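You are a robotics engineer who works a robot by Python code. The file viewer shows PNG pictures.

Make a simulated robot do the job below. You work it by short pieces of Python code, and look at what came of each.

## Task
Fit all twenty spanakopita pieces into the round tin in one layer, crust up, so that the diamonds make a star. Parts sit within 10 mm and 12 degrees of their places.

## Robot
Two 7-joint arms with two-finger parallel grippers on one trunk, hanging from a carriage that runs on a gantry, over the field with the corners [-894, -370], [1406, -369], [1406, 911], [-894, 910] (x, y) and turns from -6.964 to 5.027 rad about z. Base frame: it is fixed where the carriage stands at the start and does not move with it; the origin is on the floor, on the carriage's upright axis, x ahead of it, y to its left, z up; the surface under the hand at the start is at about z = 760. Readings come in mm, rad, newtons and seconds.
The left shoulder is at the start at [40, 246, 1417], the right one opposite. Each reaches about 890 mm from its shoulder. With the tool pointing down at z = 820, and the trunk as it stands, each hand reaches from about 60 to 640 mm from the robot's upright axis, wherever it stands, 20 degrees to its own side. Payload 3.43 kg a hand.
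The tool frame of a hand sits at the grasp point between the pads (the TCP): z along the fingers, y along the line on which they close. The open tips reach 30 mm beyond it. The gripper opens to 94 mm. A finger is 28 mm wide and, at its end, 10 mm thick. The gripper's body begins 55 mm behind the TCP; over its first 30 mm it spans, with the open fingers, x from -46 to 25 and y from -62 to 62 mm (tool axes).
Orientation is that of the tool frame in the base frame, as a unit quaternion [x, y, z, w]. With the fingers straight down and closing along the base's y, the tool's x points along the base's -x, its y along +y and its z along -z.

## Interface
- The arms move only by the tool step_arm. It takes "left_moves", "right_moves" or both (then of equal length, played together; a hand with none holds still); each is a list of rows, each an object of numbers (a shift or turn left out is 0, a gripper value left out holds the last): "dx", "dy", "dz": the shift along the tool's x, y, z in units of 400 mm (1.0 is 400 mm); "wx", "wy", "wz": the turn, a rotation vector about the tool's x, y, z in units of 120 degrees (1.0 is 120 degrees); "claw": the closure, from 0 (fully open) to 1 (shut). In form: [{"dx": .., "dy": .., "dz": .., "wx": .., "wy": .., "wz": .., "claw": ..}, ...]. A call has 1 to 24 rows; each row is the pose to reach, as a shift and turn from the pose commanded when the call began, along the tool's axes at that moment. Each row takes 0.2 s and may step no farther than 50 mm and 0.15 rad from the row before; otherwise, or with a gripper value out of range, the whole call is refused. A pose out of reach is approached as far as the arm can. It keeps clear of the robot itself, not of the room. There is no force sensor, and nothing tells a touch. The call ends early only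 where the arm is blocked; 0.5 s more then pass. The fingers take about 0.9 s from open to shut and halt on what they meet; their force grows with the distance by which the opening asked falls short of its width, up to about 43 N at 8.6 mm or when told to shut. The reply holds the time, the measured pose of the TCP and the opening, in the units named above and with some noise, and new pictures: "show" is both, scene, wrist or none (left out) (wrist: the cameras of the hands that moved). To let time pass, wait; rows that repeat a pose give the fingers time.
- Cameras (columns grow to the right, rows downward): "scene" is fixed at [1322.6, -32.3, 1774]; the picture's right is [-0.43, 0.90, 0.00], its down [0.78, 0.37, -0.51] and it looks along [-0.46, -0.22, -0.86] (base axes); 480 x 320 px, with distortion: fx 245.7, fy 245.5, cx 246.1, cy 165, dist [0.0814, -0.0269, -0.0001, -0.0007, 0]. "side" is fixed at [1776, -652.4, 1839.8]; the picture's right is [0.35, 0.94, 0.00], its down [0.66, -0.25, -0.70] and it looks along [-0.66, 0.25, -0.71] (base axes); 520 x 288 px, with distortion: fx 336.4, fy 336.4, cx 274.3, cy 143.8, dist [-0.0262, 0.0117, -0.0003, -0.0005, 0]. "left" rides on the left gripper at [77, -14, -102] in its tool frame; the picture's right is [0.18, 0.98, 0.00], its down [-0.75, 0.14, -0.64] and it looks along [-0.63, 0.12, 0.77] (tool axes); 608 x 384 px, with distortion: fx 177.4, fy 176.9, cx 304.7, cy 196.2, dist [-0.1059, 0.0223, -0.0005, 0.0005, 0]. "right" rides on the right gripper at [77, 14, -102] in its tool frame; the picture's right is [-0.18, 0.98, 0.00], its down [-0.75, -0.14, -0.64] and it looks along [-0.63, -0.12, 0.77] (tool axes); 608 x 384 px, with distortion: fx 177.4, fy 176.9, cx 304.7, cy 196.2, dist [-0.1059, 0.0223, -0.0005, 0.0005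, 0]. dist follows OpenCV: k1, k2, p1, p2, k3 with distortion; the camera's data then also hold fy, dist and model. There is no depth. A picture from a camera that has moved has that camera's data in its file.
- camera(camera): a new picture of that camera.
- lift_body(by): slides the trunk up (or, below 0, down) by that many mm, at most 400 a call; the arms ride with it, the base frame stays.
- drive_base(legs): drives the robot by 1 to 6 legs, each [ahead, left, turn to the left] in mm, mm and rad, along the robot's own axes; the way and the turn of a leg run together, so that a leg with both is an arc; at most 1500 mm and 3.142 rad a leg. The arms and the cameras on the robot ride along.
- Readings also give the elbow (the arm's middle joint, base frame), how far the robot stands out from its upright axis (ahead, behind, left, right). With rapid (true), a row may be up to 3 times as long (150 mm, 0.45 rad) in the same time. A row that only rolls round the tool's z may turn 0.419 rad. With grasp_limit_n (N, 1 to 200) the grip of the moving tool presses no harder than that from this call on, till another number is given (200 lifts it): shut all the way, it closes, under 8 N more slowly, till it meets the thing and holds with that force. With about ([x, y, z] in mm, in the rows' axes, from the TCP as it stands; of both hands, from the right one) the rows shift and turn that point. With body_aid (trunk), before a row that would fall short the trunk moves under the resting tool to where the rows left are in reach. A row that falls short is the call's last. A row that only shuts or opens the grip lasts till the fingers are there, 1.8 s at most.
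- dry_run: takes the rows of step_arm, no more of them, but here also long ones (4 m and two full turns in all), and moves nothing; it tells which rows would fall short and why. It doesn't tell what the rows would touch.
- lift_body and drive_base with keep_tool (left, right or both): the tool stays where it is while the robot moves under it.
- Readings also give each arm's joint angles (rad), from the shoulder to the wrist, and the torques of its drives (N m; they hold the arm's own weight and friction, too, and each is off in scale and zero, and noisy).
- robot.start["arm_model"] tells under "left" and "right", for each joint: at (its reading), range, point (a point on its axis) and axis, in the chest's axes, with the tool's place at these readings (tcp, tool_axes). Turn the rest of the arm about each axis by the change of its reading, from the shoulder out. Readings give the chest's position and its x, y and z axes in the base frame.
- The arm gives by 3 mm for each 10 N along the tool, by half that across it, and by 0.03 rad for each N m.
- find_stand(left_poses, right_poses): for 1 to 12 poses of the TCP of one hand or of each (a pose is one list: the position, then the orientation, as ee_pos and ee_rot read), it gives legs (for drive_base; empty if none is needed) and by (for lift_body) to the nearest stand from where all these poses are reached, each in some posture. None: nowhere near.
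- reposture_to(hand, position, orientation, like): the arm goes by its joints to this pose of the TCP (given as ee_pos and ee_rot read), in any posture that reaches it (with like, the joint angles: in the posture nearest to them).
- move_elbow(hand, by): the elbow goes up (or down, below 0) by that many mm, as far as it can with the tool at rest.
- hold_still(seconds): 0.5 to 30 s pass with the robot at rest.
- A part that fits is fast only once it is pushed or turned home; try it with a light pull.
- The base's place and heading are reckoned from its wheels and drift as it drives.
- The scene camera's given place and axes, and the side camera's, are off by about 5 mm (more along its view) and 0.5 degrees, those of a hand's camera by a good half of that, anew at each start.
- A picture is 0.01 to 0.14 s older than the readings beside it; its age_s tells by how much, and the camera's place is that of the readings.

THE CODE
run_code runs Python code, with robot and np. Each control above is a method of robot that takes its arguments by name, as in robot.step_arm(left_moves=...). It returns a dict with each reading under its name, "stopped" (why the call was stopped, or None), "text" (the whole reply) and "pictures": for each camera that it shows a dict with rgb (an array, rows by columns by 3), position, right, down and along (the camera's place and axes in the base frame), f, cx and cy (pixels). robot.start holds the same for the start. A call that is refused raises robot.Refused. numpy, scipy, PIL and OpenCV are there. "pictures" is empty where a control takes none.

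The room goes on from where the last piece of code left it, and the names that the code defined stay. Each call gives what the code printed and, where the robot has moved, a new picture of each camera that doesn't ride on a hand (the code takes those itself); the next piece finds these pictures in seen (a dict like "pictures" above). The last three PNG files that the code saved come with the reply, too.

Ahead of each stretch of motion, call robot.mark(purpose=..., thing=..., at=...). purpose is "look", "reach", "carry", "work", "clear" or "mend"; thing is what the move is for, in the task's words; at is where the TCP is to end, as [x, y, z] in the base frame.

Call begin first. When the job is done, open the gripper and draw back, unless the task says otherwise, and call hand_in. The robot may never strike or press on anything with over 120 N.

Request:
begin()

```text
The code runs in /workdir/runs/start0.
t: 0.0
left_ee_pos: [462.9, 2.1, 1003.2]
left_ee_rot: [0.0, 1.0, 0.0, 0.0]
left_width: 93.7
left_joint angles: [0.283, -0.157, -0.504, 1.581, 0.012, -1.904, 0.515]
left_joint torques: [14.53, -7.45, -0.48, 8.48, -0.05, -0.13, -0.09]
left_elbow: [159.3, 178.5, 1104.1]
right_ee_pos: [268.1, -287.2, 1079.8]
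right_ee_rot: [0.0, 1.0, 0.001, 0.001]
right_width: 94.3
right_joint angles: [1.344, 1.222, -1.639, 2.496, -1.459, -0.272, 2.831]
right_joint torques: [10.59, 2.59, 5.84, 1.92, -0.05, 0.06, -0.03]
right_elbow: [180.0, -555.4, 1383.4]
trunk travel left (down, up): [-570.0, 211.0]
robot x, y, heading: [-1.7, 0.0, -0.001]
stands out: [516.0, 94.0, 312.0, 618.0]
chest position: [-0.4, -0.0, 1417.4]
chest axes: [[1.0, 0.0, 0.0], [0.0, 1.0, 0.0], [0.0, 0.0, 1.0]]
at 0 s; pictures: scene, side
```

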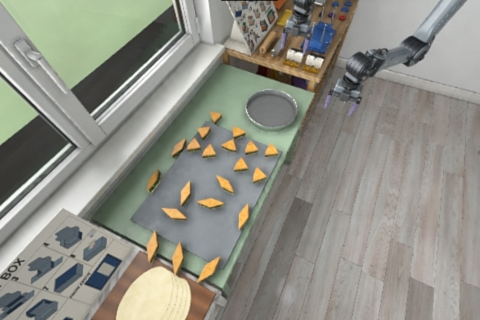

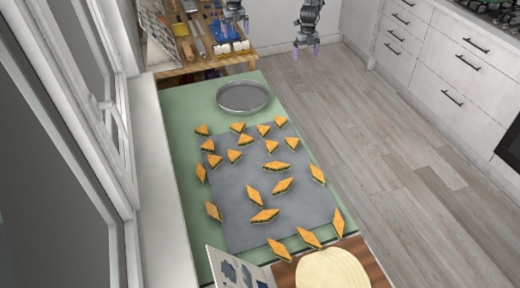

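```python
import numpy as np, cv2, json
from PIL import Image
print(robot.start.keys())
for k,v in robot.start.items():
    if k not in('pictures',): print(k, v if k!='arm_model' else json.dumps(v))
P=robot.start['pictures']
for k,p in P.items():
    print(k,{a:(b if a!='rgb' else b.shape) for a,b in p.items()})
def up(rgb,box,s,name):
    x0,y0,x1,y1=box
    im=cv2.resize(rgb[y0:y1,x0:x1],None,fx=s,fy=s,interpolation=cv2.INTER_CUBIC)
    Image.fromarray(im).save(name)
up(P['scene']['rgb'],(110,70,330,300),5,'a.png')
up(P['side']['rgb'],(160,60,380,288),5,'b.png')
```

```text
dict_keys(['stopped', 'text', 't', 'left_ee_pos', 'left_ee_rot', 'left_width', 'left_joint angles', 'left_joint torques', 'left_elbow', 'right_ee_pos', 'right_ee_rot', 'right_width', 'right_joint angles', 'right_joint torques', 'right_elbow', 'trunk travel left (down, up)', 'robot x, y, heading', 'stands out', 'chest position', 'chest axes', 'pictures', 'arm_model'])
stopped None
text t: 0.0
left_ee_pos: [462.9, 2.1, 1003.2]
left_ee_rot: [0.0, 1.0, 0.0, 0.0]
left_width: 93.7
left_joint angles: [0.283, -0.157, -0.504, 1.581, 0.012, -1.904, 0.515]
left_joint torques: [14.53, -7.45, -0.48, 8.48, -0.05, -0.13, -0.09]
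left_elbow: [159.3, 178.5, 1104.1]
right_ee_pos: [268.1, -287.2, 1079.8]
right_ee_rot: [0.0, 1.0, 0.001, 0.001]
right_width: 94.3
right_joint angles: [1.344, 1.222, -1.639, 2.496, -1.459, -0.272, 2.831]
right_joint torques: [10.59, 2.59, 5.84, 1.92, -0.05, 0.06, -0.03]
right_elbow: [180.0, -555.4, 1383.4]
trunk travel left (down, up): [-570.0, 211.0]
robot x, y, heading: [-1.7, 0.0, -0.001]
stands out: [516.0, 94.0, 312.0, 618.0]
chest position: [-0.4, -0.0, 1417.4]
chest axes: [[1.0, 0.0, 0.0], [0.0, 1.0, 0.0], [0.0, 0.0, 1.0]]
t 0.0
left_ee_pos [462.9, 2.1, 1003.2]
left_ee_rot [0.0, 1.0, 0.0, 0.0]
left_width 93.7
left_joint angles [0.283, -0.157, -0.504, 1.581, 0.012, -1.904, 0.515]
left_joint torques [14.53, -7.45, -0.48, 8.48, -0.05, -0.13, -0.09]
left_elbow [159.3, 178.5, 1104.1]
right_ee_pos [268.1, -287.2, 1079.8]
right_ee_rot [0.0, 1.0, 0.001, 0.001]
right_width 94.3
right_joint angles [1.344, 1.222, -1.639, 2.496, -1.459, -0.272, 2.831]
right_joint torques [10.59, 2.59, 5.84, 1.92, -0.05, 0.06, -0.03]
right_elbow [180.0, -555.4, 1383.4]
trunk travel left (down, up) [-570.0, 211.0]
robot x, y, heading [-1.7, 0.0, -0.001]
stands out [516.0, 94.0, 312.0, 618.0]
chest position [-0.4, -0.0, 1417.4]
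chest axes [[1.0, 0.0, 0.0], [0.0, 1.0, 0.0], [0.0, 0.0, 1.0]]
arm_model {"left": {"at": [0.28257, -0.15638, -0.50423, 1.58197, 0.01152, -1.90398, 0.51522], "range": [[-1.15192, 2.96706], [-0.40143, 2.56563], [-2.56563, 2.56563], [0.03491, 2.51327], [-1.46608, 1.46608], [-2.00713, 2.00713], [-3.00197, 3.00197]], "point": [[40.0, 173.2, 0.0], [40.0, 246.2, 0.0], [68.0, 230.3, -96.4], [159.0, 178.5, -311.5], [399.0, 38.9, -248.5], [463.3, 2.5, -222.9], [463.3, 2.5, -277.9]], "axis": [[0.0, -1.0, 0.0], [0.9603, 0.0, 0.2789], [-0.2755, 0.1558, 0.9486], [-0.502, -0.8649, -0.0037], [-0.2845, 0.1611, 0.945], [-0.4926, -0.8703, 0.0], [0.0, 0.0, 1.0]], "slides": [false, false, false, false, false, false, false], "tcp": [463.3, 2.5, -412.9], "tool_axes": [[-1.0, -0.0001, 0.0], [-0.0001, 1.0, 0.0], [0.0, 0.0, -1.0]]}, "right": {"at": [1.34425, 1.2226, -1.63939, 2.49495, -1.45997, -0.27157, 2.8311], "range": [[-1.15192, 2.96706], [-0.40143, 2.56563], [-2.56563, 2.56563], [0.03491, 2.51327], [-1.46608, 1.46608], [-2.00713, 2.00713], [-3.00197, 3.00197]], "point": [[40.0, -173.2, 0.0], [40.0, -246.2, 0.0], [73.8, -341.7, -7.8], [180.8, -554.0, -34.6], [287.5, -292.8, -73.0], [267.6, -286.4, -148.3], [267.7, -286.3, -203.3]], "axis": [[0.0, -1.0, 0.0], [-0.2246, 0.0, -0.9745], [0.3325, -0.94, -0.0766], [0.2869, 0.0234, 0.9577], [0.9174, -0.2946, -0.2676], [0.3059, 0.9521, 0.0006], [0.0008, 0.0004, -1.0]], "slides": [false, false, false, false, false, false, false], "tcp": [267.8, -286.3, -338.3], "tool_axes": [[-1.0, 0.0003, -0.0008], [0.0003, 1.0, 0.0004], [0.0008, 0.0004, -1.0]]}}
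scene {'position': array([1322.6,  -32.3, 1774. ]), 'right': array([-0.4288,  0.9034,  0.    ]), 'down': array([ 0.7757,  0.3682, -0.5126]), 'along': array([-0.4631, -0.2198, -0.8586]), 'f': 245.7, 'cx': 246.1, 'cy': 165.0, 'fy': 245.5, 'dist': array([ 0.0814, -0.0269, -0.0001, -0.0007,  0.    ]), 'model': 'radial', 'age_s': 0.112, 'rgb': (320, 480, 3)}
right {'position': array([ 189.9, -272. , 1179.6]), 'right': array([0.1858, 0.9826, 0.0011]), 'down': array([ 0.753 , -0.1431,  0.6423]), 'along': array([ 0.6312, -0.1185, -0.7665]), 'f': 177.4, 'cx': 304.7, 'cy': 196.2, 'fy': 176.9, 'dist': array([-0.1059,  0.0223, -0.0005,  0.0005,  0.    ]), 'model': 'radial', 'age_s': 0.132, 'rgb': (384, 608, 3)}
left {'position': array([ 386.6,  -11.7, 1106.8]), 'right': array([-1.842e-01,  9.829e-01,  2.000e-04]), 'down': array([0.7536, 0.1411, 0.6421]), 'along': array([ 0.631 ,  0.1184, -0.7666]), 'f': 177.4, 'cx': 304.7, 'cy': 196.2, 'fy': 176.9, 'dist': array([-0.1059,  0.0223, -0.0005,  0.0005,  0.    ]), 'model': 'radial', 'age_s': 0.123, 'rgb': (384, 608, 3)}
side {'position': array([1776. , -652.4, 1839.8]), 'right': array([0.3494, 0.937 , 0.    ]), 'down': array([ 0.6645, -0.2478, -0.705 ]), 'along': array([-0.6606,  0.2464, -0.7092]), 'f': 336.4, 'cx': 274.3, 'cy': 143.8, 'fy': 336.4, 'dist': array([-0.0262,  0.0117, -0.0003, -0.0005,  0.    ]), 'model': 'radial', 'age_s': 0.128, 'rgb': (288, 520, 3)}
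at 0 s; pictures: a.png, b.png
```

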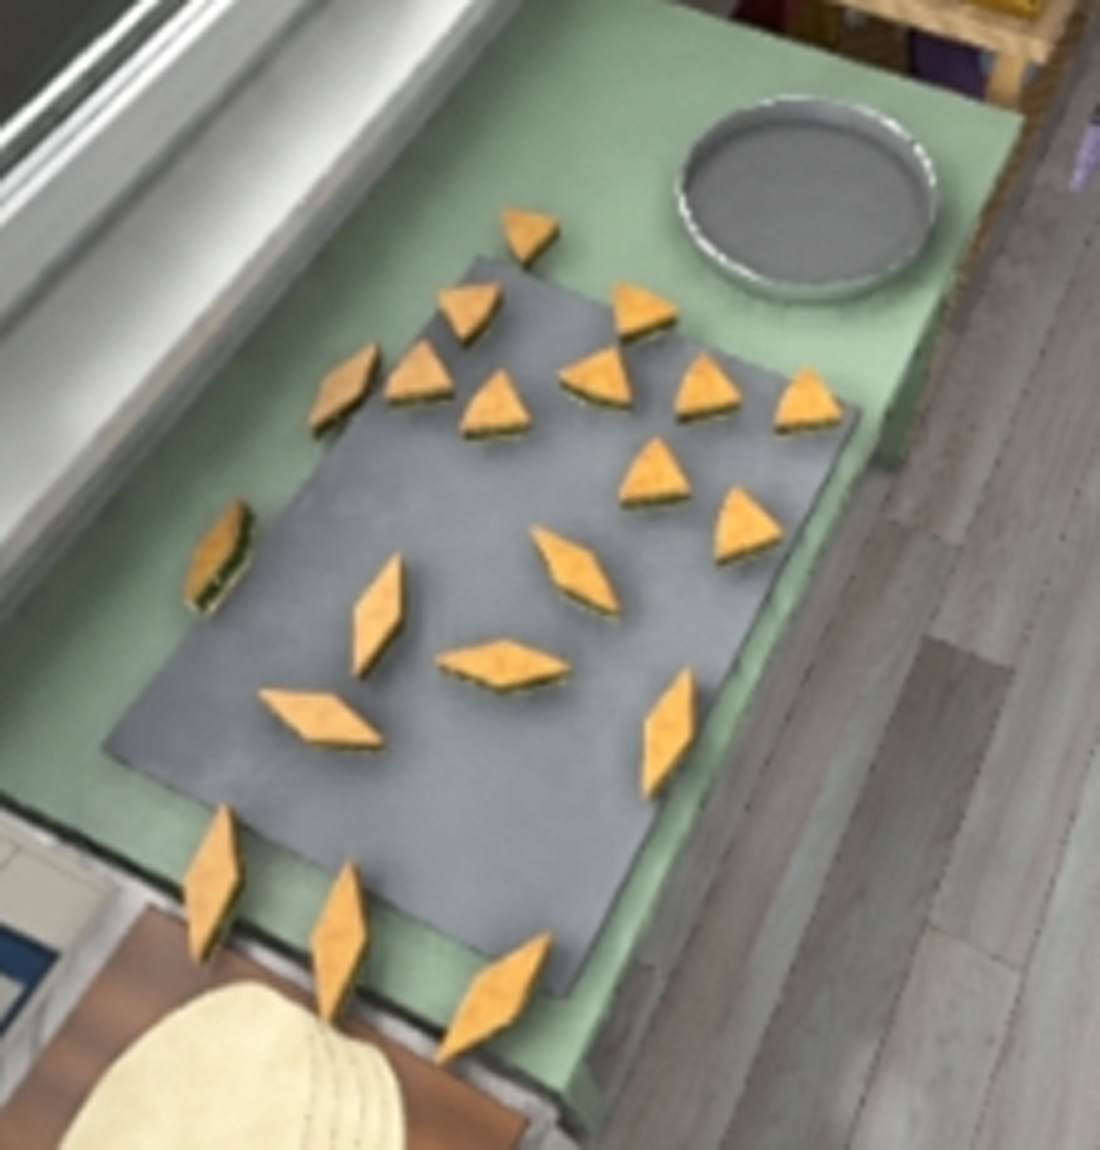

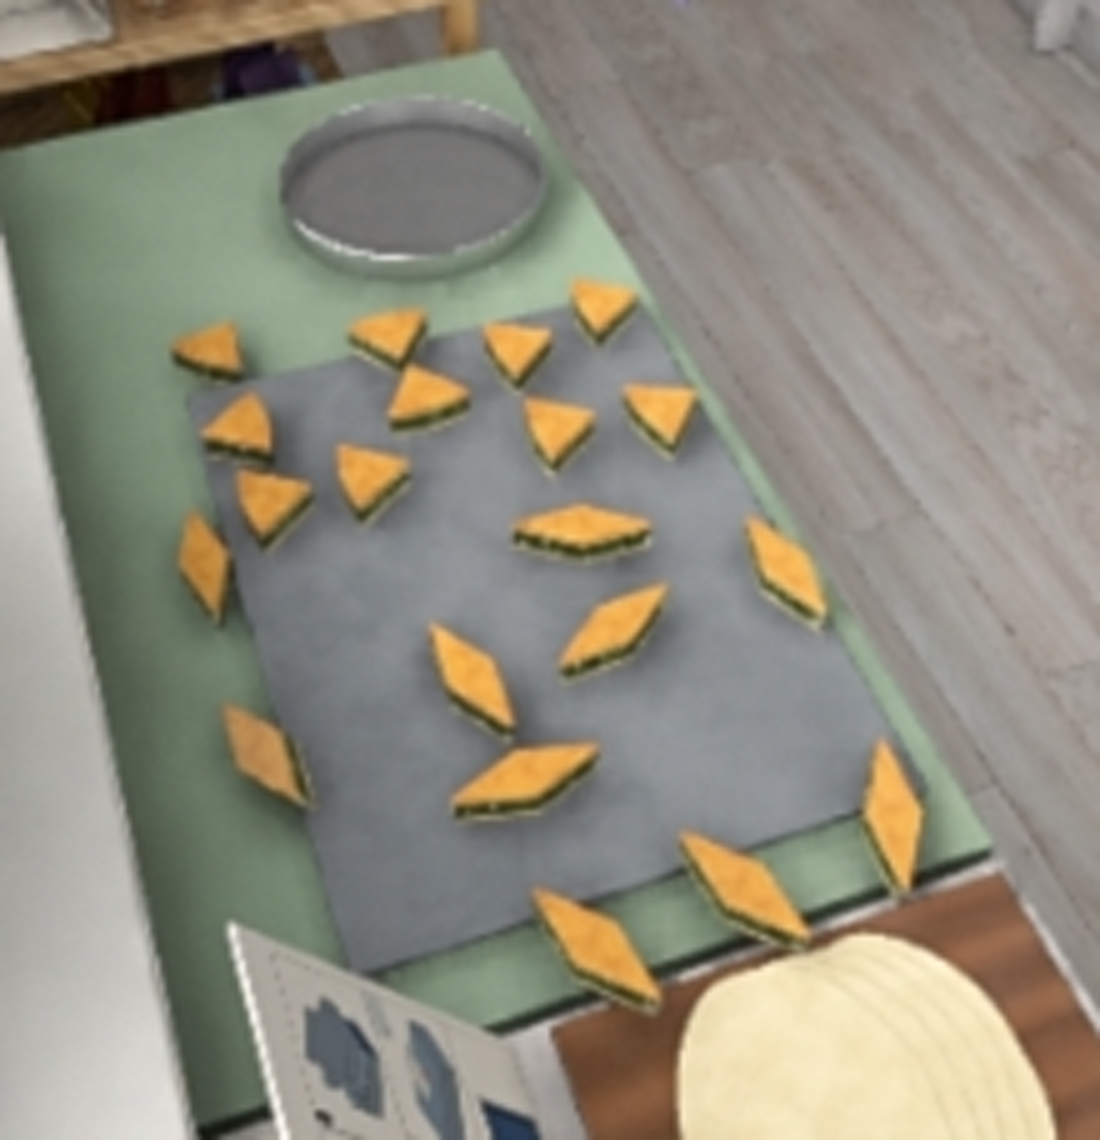

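```python
from scipy.spatial.transform import Rotation as Rot
def Kof(p): return np.array([[p['f'],0,p['cx']],[0,p.get('fy',p['f']),p['cy']],[0,0,1.]])
def Rof(p): 
    M=np.array([p['right'],p['down'],p['along']],float)
    u,s,vt=np.linalg.svd(M); return u@vt
def proj(p,X):
    X=np.asarray(X,float); sh=X.shape[:-1]
    c=(X.reshape(-1,3)-p['position'])@Rof(p).T
    z=c[:,2]; x=c[:,0]/z; y=c[:,1]/z
    k1,k2,p1,p2,k3=p['dist']; r2=x*x+y*y
    g=1+k1*r2+k2*r2**2+k3*r2**3
    xd=x*g+2*p1*x*y+p2*(r2+2*x*x); yd=y*g+p1*(r2+2*y*y)+2*p2*x*y
    uv=np.stack([p['f']*xd+p['cx'],p['fy']*yd+p['cy']],-1)
    uv[z<=1]=-1e4
    return uv.reshape(sh+(2,))
def ray(p,uv):
    uv=np.asarray(uv,float).reshape(-1,1,2)
    n=cv2.undistortPointsIter(uv,Kof(p),np.array(p['dist'],float),None,None,(3,100,1e-10)).reshape(-1,2)
    d=np.c_[n,np.ones(len(n))]@Rof(p)
    return d/np.linalg.norm(d,axis=1,keepdims=True)
def back(p,uv,z):
    d=ray(p,uv); t=(z-p['position'][2])/d[:,2]
    return p['position']+d*t[:,None]
def ortho(p,z,x0,x1,y0,y1,s=1.0):
    # image: columns = +x, rows = -y (standard map view)
    xs=np.arange(x0,x1,1/s); ys=np.arange(y1,y0,-1/s)
    X,Y=np.meshgrid(xs,ys)
    uv=proj(p,np.stack([X,Y,np.full_like(X,z)],-1)).astype(np.float32)
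    return cv2.remap(p['rgb'],uv[...,0],uv[...,1],cv2.INTER_CUBIC)
def grid(im,x0,x1,y0,y1,s,step=100):
    im=im.copy()
    for x in range(int(np.ceil(x0/step))*step,int(x1),step):
        c=int((x-x0)*s); cv2.line(im,(c,0),(c,8),(255,0,0),1); cv2.putText(im,str(x),(c+2,18),0,0.4,(255,0,0),1)
        for y in range(int(np.ceil(y0/step))*step,int(y1),step):
            cv2.drawMarker(im,(c,int((y1-y)*s)),(255,0,0),0,6,1)
    for y in range(int(np.ceil(y0/step))*step,int(y1),step):
        r=int((y1-y)*s); cv2.putText(im,str(y),(2,r),0,0.4,(255,0,0),1)
    return im
B=(250,1500,-750,50)
a=grid(ortho(P['scene'],780,*B,1.0),*B,1.0); b=grid(ortho(P['side'],780,*B,1.0),*B,1.0)
Image.fromarray(a).save('a.png');Image.fromarray(b).save('b.png')
Image.fromarray(cv2.resize(np.vstack([P['left']['rgb'],P['right']['rgb']]),None,fx=1.8,fy=1.8,interpolation=cv2.INTER_CUBIC)).save('c.png')
```

```text
at 0 s; pictures: a.png, b.png, c.png
```

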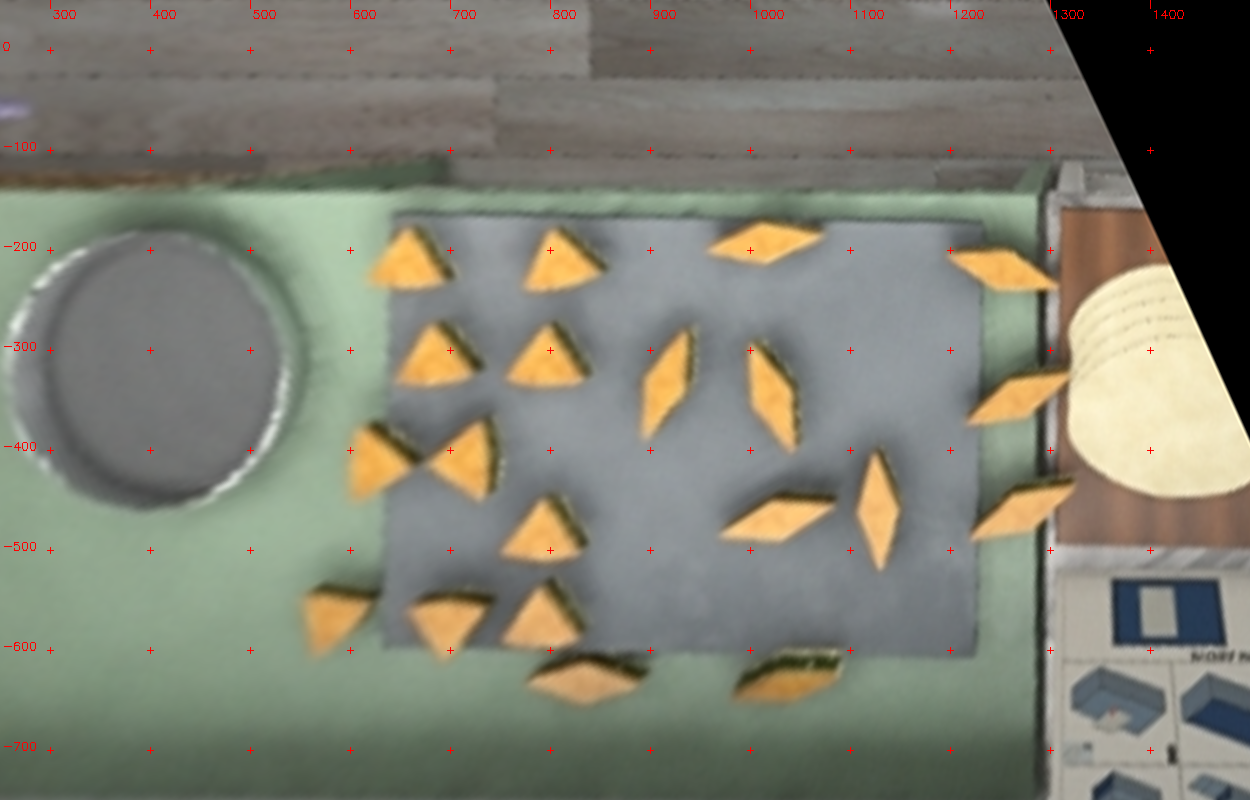

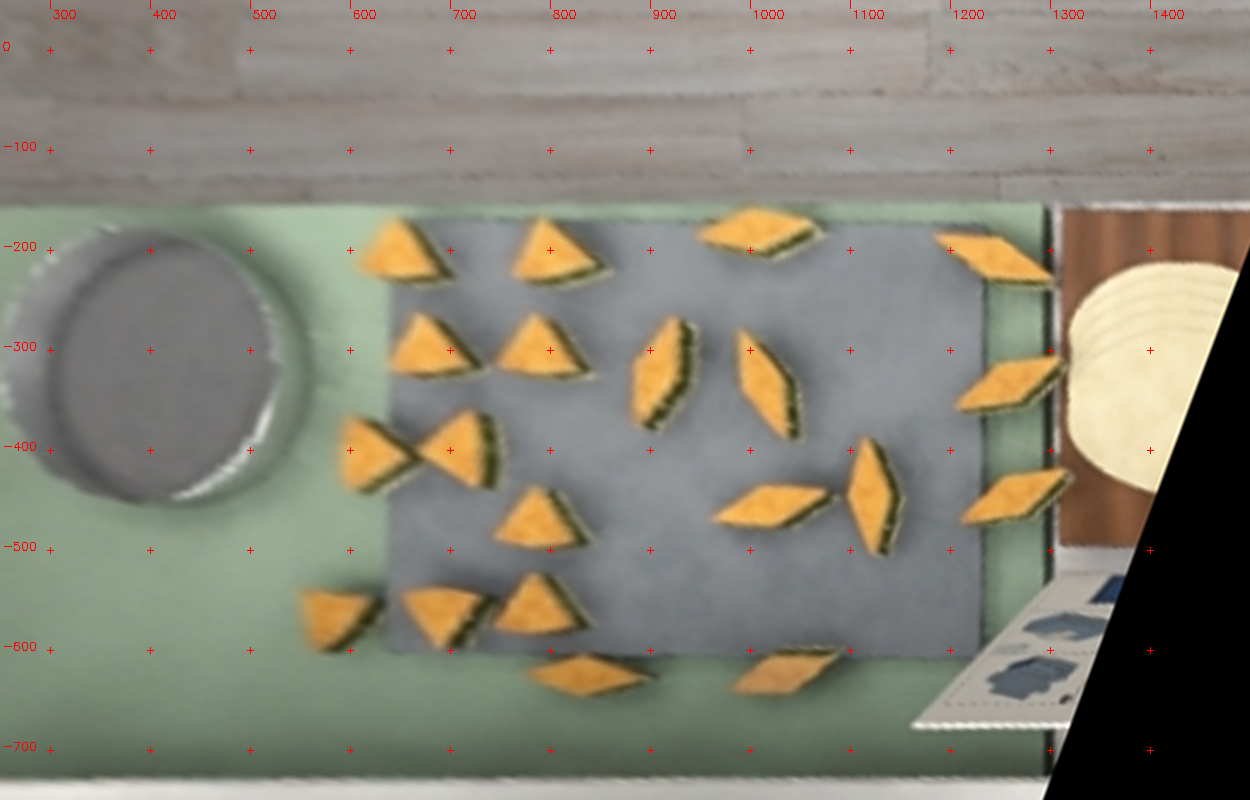

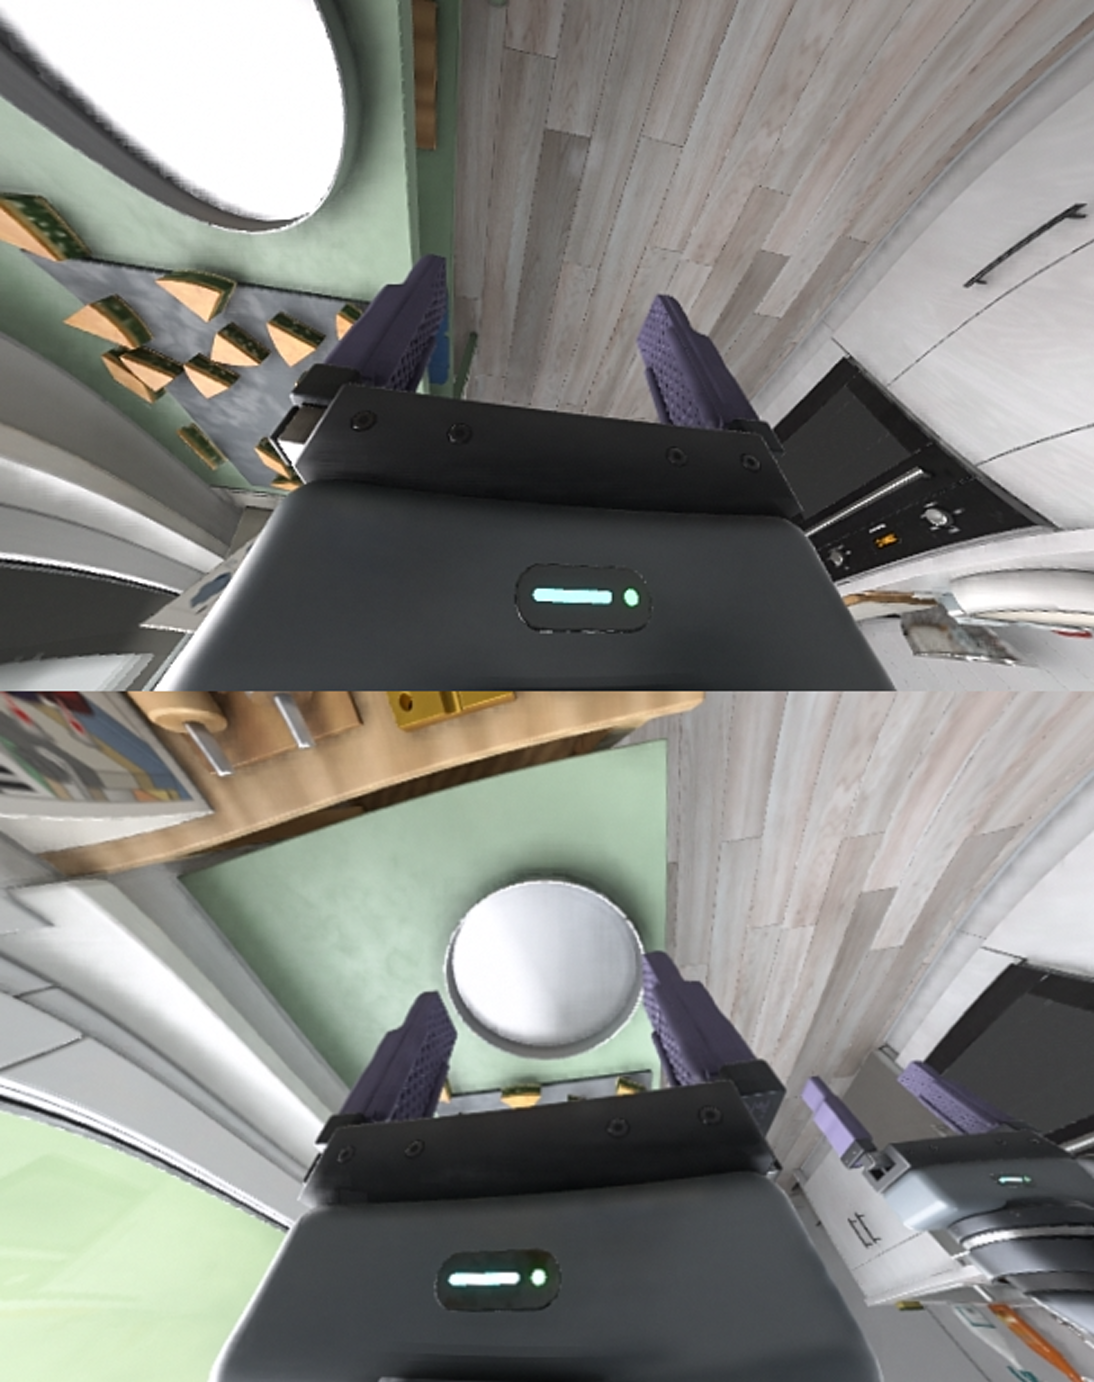

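```python
def avgpic(c,n=8):
    ps=[robot.camera(camera=c)['pictures'][c] for i in range(n)]
    p=dict(ps[0]); p['rgb']=np.mean([q['rgb'].astype(float) for q in ps],0).round().astype(np.uint8)
    for k in('position','right','down','along'): p[k]=np.mean([q[k] for q in ps],0)
    return p
A0={c:avgpic(c) for c in('scene','side','left','right')}
r=robot.camera(camera='scene'); print(r['text'])
up(A0['right']['rgb'],(220,80,390,250),6,'a.png')
up(A0['left']['rgb'],(0,80,220,290),5,'b.png')
up(A0['scene']['rgb'],(130,130,230,290),7,'c.png')
```

```text
taken
at 0 s; pictures: a.png, b.png, c.png
```

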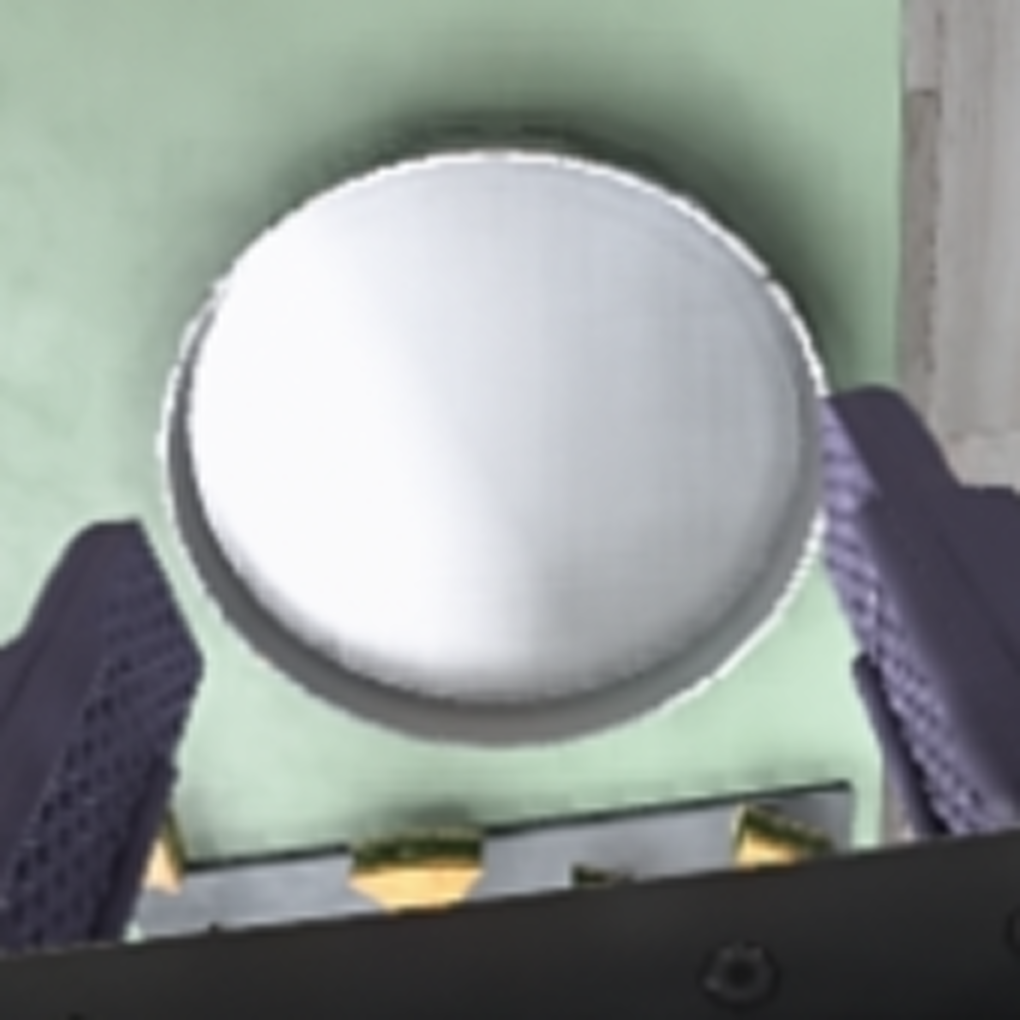

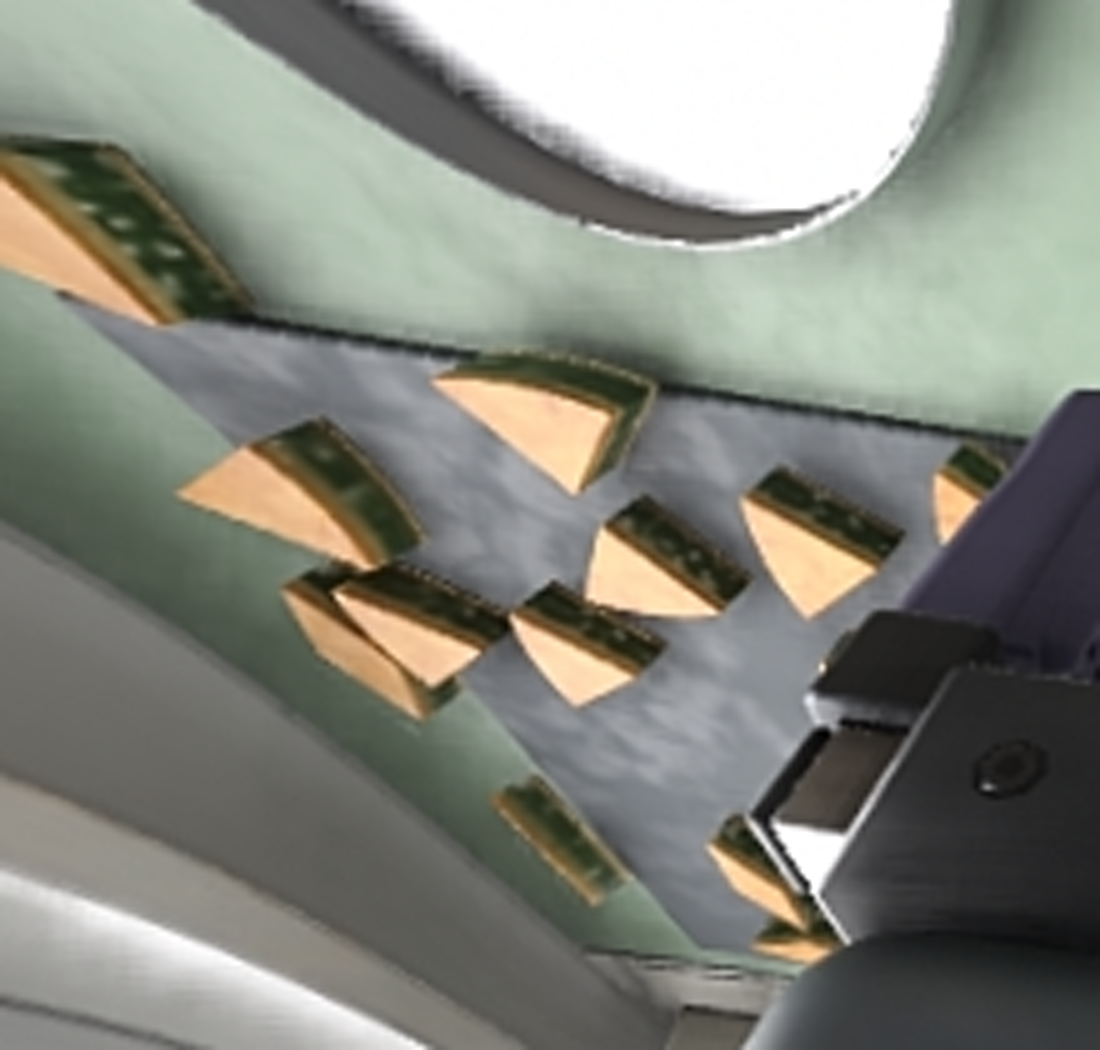

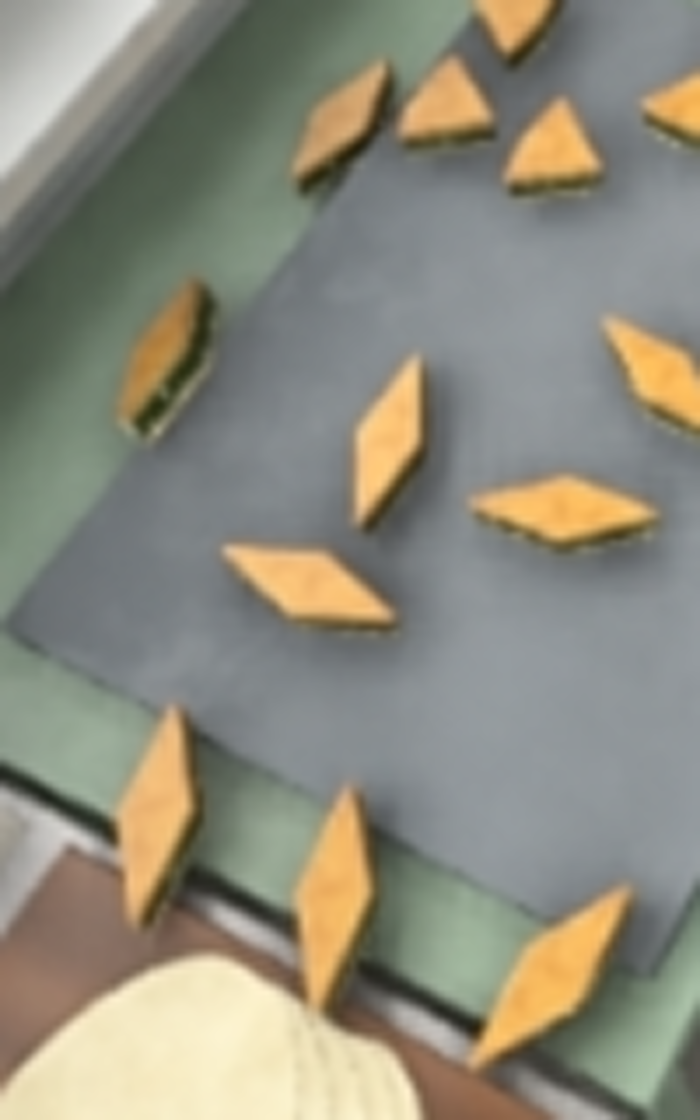

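```python
from scipy.optimize import least_squares
from scipy import ndimage as ndi
def z2p(uv,off,s): return np.array(off)+(np.array(uv,float)+0.5)/s-0.5
def tri(obs):
    Am=np.zeros((3,3));b=np.zeros(3)
    for p,uv in obs:
        d=ray(p,uv)[0];M=np.eye(3)-np.outer(d,d);Am+=M;b+=M@p['position']
    X=np.linalg.solve(Am,b)
    return X,[np.round(proj(p,X)-uv,1) for p,uv in obs]
S=lambda u,v:(A0['scene'],z2p((u,v),(110,70),5))
D=lambda u,v:(A0['side'],z2p((u,v),(160,60),5))
RR=lambda u,v:(A0['right'],z2p((u,v),(220,80),6))
LL=lambda u,v:(A0['left'],z2p((u,v),(0,80),5))
pts={'m1':[S(478,255),D(187,392),LL(60,295)],'m2':[S(860,408),RR(850,789)],'m3':[S(563,997),D(930,790)],'m4':[S(103,750),D(355,973),LL(700,945)],
't1':[S(1024,118),D(497,50),(A0['right'],np.array([666,49])/1.8)],'t2':[S(567,1090),D(992,850)]}
for k,o in pts.items(): print(k,*tri(o))
def orange(rgb):
    f=rgb.astype(float); return f[...,0]-f[...,2]
cents={}
for c in('scene','side'):
    im=ortho(A0[c],790,500,1400,-700,-100,1.0); f=im.astype(float)
    m=((f[...,0]-f[...,2])>60)&(f[...,0]>f[...,1]*1.12)&(f[...,0]>140)
    m=ndi.binary_opening(m,iterations=3)
    l,n=ndi.label(m); cs=[]
    for i in range(1,n+1):
        a=(l==i).sum()
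        if 1000<a<4500:
            r_,c_=ndi.center_of_mass(l==i); cs.append((500+c_,-100-r_,a))
    cents[c]=np.array(cs); print(c,len(cs))
for q in cents['scene']:
    j=np.argmin(np.linalg.norm(cents['side'][:,:2]-q[:2],axis=1)); w=cents['side'][j]
    X,e=tri([(A0['scene'],proj(A0['scene'],[q[0],q[1],790])),(A0['side'],proj(A0['side'],[w[0],w[1],790]))])
    print(X.round(1),e,q[2],w[2])
```

```text
m1 [ 624.05439706 -600.56774478  770.0769782 ] [array([ 0.6, -0.1]), array([-0.3,  0.5]), array([-1. ,  0.5])]
m2 [ 630.7759361 -164.879525   764.5595621] [array([0.3, 0. ]), array([-0.4,  0.1])]
m3 [1233.25395902 -172.79884598  777.46932879] [array([0.1, 0.6]), array([-0.5, -0.3])]
m4 [1221.72726804 -607.2579523   768.60682941] [array([ 0.7, -0.1]), array([-1. ,  0.4]), array([0.4, 0.4])]
t1 [ 163.48093729 -144.86960876  753.53542981] [array([ 0. , -0.3]), array([0.2, 0.3]), array([-0.3,  0.1])]
t2 [1283.53083986 -144.3162373   754.69824365] [array([0. , 0.3]), array([-0.2, -0.1])]
scene 21
side 21
[1359.1 -194.   779.7] [array([0. , 0.1]), array([-0.1, -0. ])] 1208.0 1039.0
[1020.2 -189.2  801.7] [array([-0. , -0.2]), array([0.1, 0.1])] 2745.0 3146.0
[ 667.6 -211.7  797.9] [array([-0. , -0.3]), array([0.2, 0.2])] 2712.0 2811.0
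[ 817.6 -211.8  799.1] [array([-0. , -0.2]), array([0.1, 0.1])] 2698.0 2935.0
[1261.9 -217.8  810.2] [array([-0.1, -1.1]), array([0.9, 0.6])] 3204.0 3117.0
[ 695.2 -306.   798.8] [array([-0. , -0.1]), array([0.1, 0.1])] 2740.0 2866.0
[ 805.1 -307.5  799.9] [array([-0. , -0.1]), array([0., 0.])] 2695.0 2945.0
[ 923.8 -327.   801.4] [array([-0. , -0.1]), array([0., 0.])] 2886.0 3195.0
[1028.5 -339.9  802.2] [array([0., 0.]), array([-0., -0.])] 2841.0 2989.0
[1270.6 -339.6  804.9] [array([-0., -0.]), array([0., 0.])] 2704.0 2974.0
[ 727.8 -403.2  800.1] [array([-0., -0.]), array([0., 0.])] 2826.0 2995.0
[ 635.  -408.   797.1] [array([-0. , -0.1]), array([0.1, 0.1])] 2651.0 2941.0
[1132.7 -449.6  803.3] [array([0. , 0.1]), array([-0.1, -0.1])] 2676.0 2979.0
[1275.2 -450.   804.9] [array([0. , 0.1]), array([-0.1, -0.1])] 2679.0 2881.0
[1033.8 -459.6  802.1] [array([0. , 0.2]), array([-0.1, -0.1])] 2606.0 2931.0
[ 803.  -476.8  800.7] [array([0. , 0.1]), array([-0.1, -0.1])] 2685.0 2788.0
[ 803.  -561.6  801.7] [array([0. , 0.1]), array([-0., -0.])] 2520.0 2613.0
[ 585.8 -565.5  786.3] [array([0., 0.]), array([-0., -0.])] 2418.0 2453.0
[ 709.2 -562.4  799.8] [array([0., 0.]), array([-0., -0.])] 2534.0 2574.0
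[ 838.  -626.1  789. ] [array([0. , 0.2]), array([-0.1, -0.1])] 2208.0 2331.0
[1044.2 -624.1  798.7] [array([-0., -0.]), array([0., 0.])] 1630.0 2164.0
at 0 s; pictures: none, as the robot has not moved
```

```python
rim={'right':z2p([(500,156),(400,168),(300,215),(222,290),(172,390),(163,450),(180,545),(240,630),(340,705),(490,745),(620,725),(710,680),(790,590),(822,510),(822,390),(790,300),(720,222),(620,172)],(220,80),6),
'scene':z2p([(800,97),(730,115),(690,155),(679,195),(700,245),(760,281),(820,290),(880,275),(925,235),(936,190),(915,140),(860,105)],(110,70),5),
'side':z2p([(420,97),(350,110),(300,145),(281,190),(300,232),(350,253),(400,258),(470,247),(525,215),(546,175),(530,130),(480,103)],(160,60),5),
'left':z2p([(190,0),(300,85),(400,150),(500,200),(600,232),(700,247),(800,230),(870,190),(920,120),(950,20)],(0,80),5)}
def circfit(Q):
    r=least_squares(lambda v:np.hypot(Q[:,0]-v[0],Q[:,1]-v[1])-v[2],[*Q[:,:2].mean(0),130]); return r.x.round(1),r.fun.std().round(1)
for z in(780,790,800,810):
    print(z,[(c,*circfit(back(A0[c],rim[c],z))) for c in rim])
B=(520,960,-700,-140)
ims=[grid(ortho(A0[c],800,*B,1.6),*B,1.6) for c in('scene','left')]
Image.fromarray(np.hstack(ims)).save('a.png')
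B=(940,1380,-700,-140)
ims=[grid(ortho(A0[c],803,*B,1.6),*B,1.6) for c in('scene','side')]
Image.fromarray(np.hstack(ims)).save('b.png')
```

```text
780 [('right', array([ 410.1, -318.3,  139.9]), np.float64(1.2)), ('scene', array([ 396.7, -320.5,  140.4]), np.float64(1.7)), ('side', array([ 389.8, -312.7,  139. ]), np.float64(2.9)), ('left', array([ 402.5, -331.2,  145.8]), np.float64(1.7))]
790 [('right', array([ 404.6, -317.2,  136.4]), np.float64(1.2)), ('scene', array([ 406. , -317.6,  139. ]), np.float64(1.7)), ('side', array([ 402.9, -315.9,  137.6]), np.float64(2.9)), ('left', array([ 402. , -321.4,  141.3]), np.float64(1.7))]
800 [('right', array([ 399.1, -316. ,  132.9]), np.float64(1.2)), ('scene', array([ 415.3, -314.7,  137.6]), np.float64(1.7)), ('side', array([ 416. , -319.1,  136.3]), np.float64(2.8)), ('left', array([ 401.5, -311.6,  136.9]), np.float64(1.6))]
810 [('right', array([ 393.6, -314.8,  129.4]), np.float64(1.1)), ('scene', array([ 424.7, -311.8,  136.2]), np.float64(1.6)), ('side', array([ 429. , -322.4,  135. ]), np.float64(2.8)), ('left', array([ 401. , -301.9,  132.4]), np.float64(1.6))]
at 0 s; pictures: a.png, b.png
```

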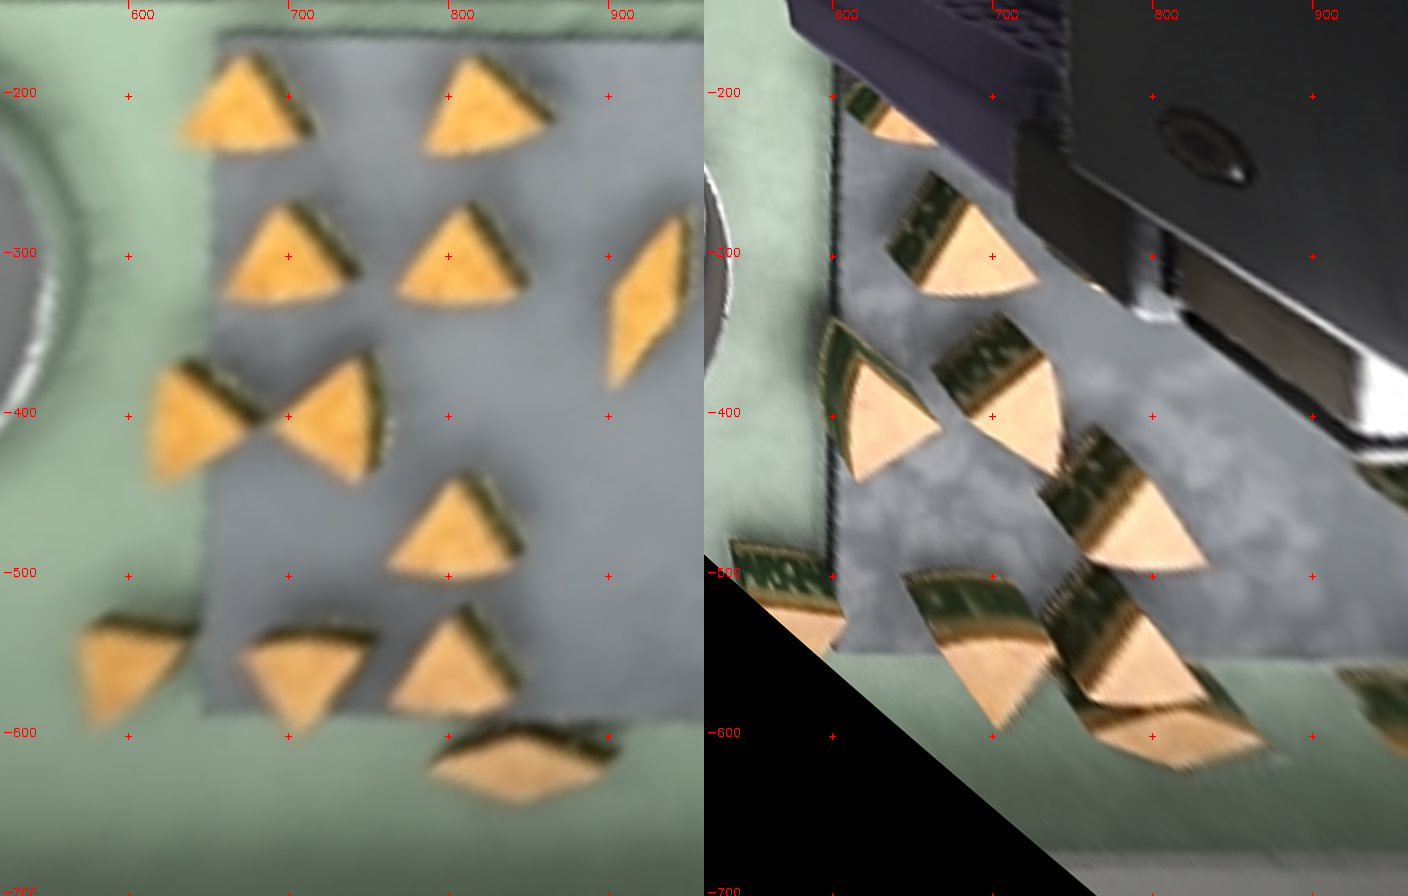

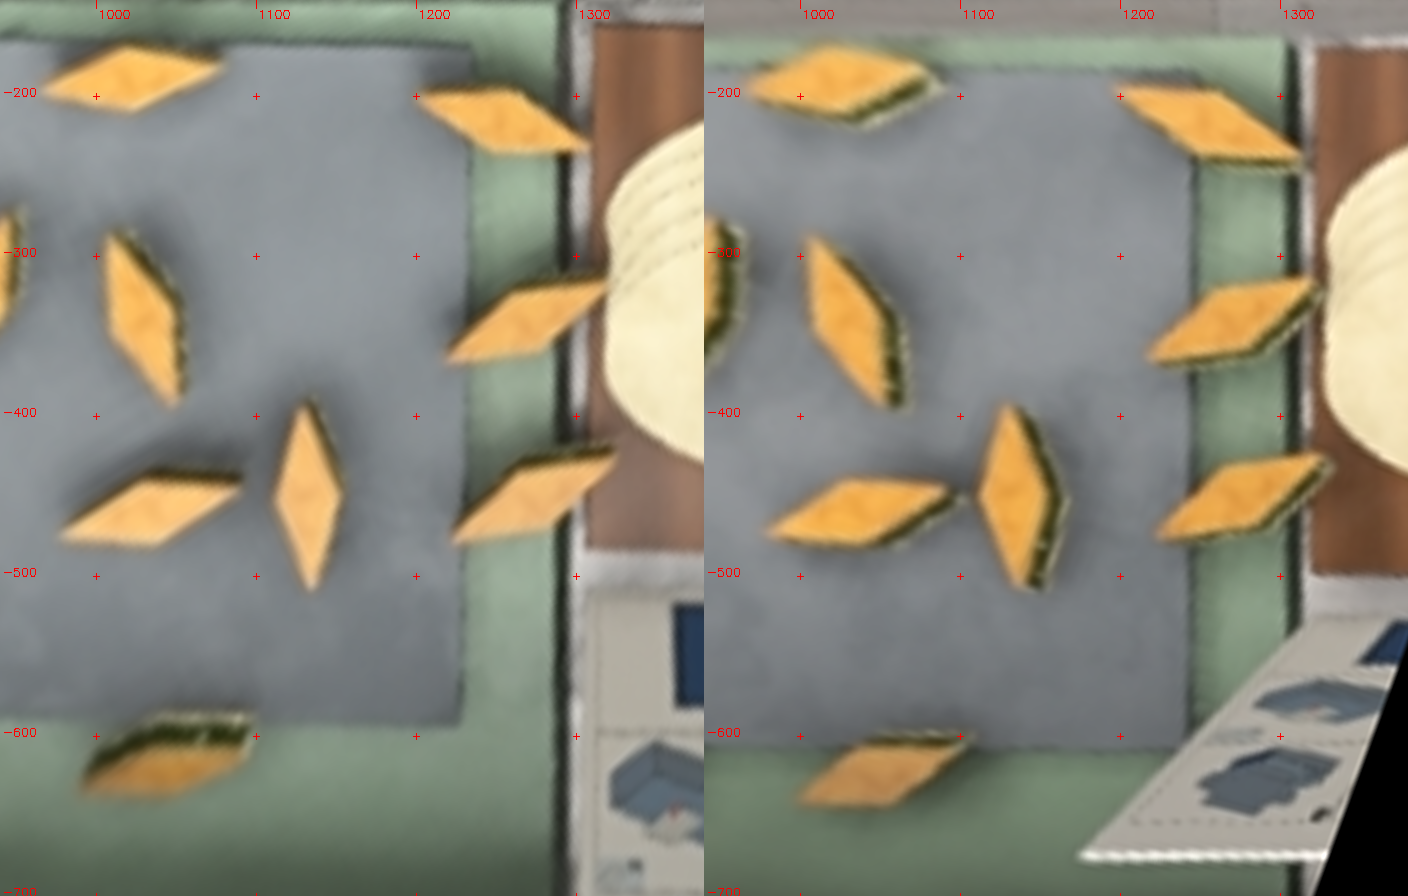

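```python
up(A0['scene']['rgb'],(0,0,480,320),2.8,'a.png')
up(A0['side']['rgb'],(0,0,520,288),2.8,'b.png')
im1=cv2.resize(A0['left']['rgb'][130:260,150:450],None,fx=4.5,fy=4.5,interpolation=cv2.INTER_CUBIC)
im2=cv2.resize(A0['right']['rgb'][190:290,430:580],None,fx=9,fy=9,interpolation=cv2.INTER_CUBIC)
Image.fromarray(np.vstack([im1,im2])).save('c.png')
```

```text
at 0 s; pictures: a.png, b.png, c.png
```

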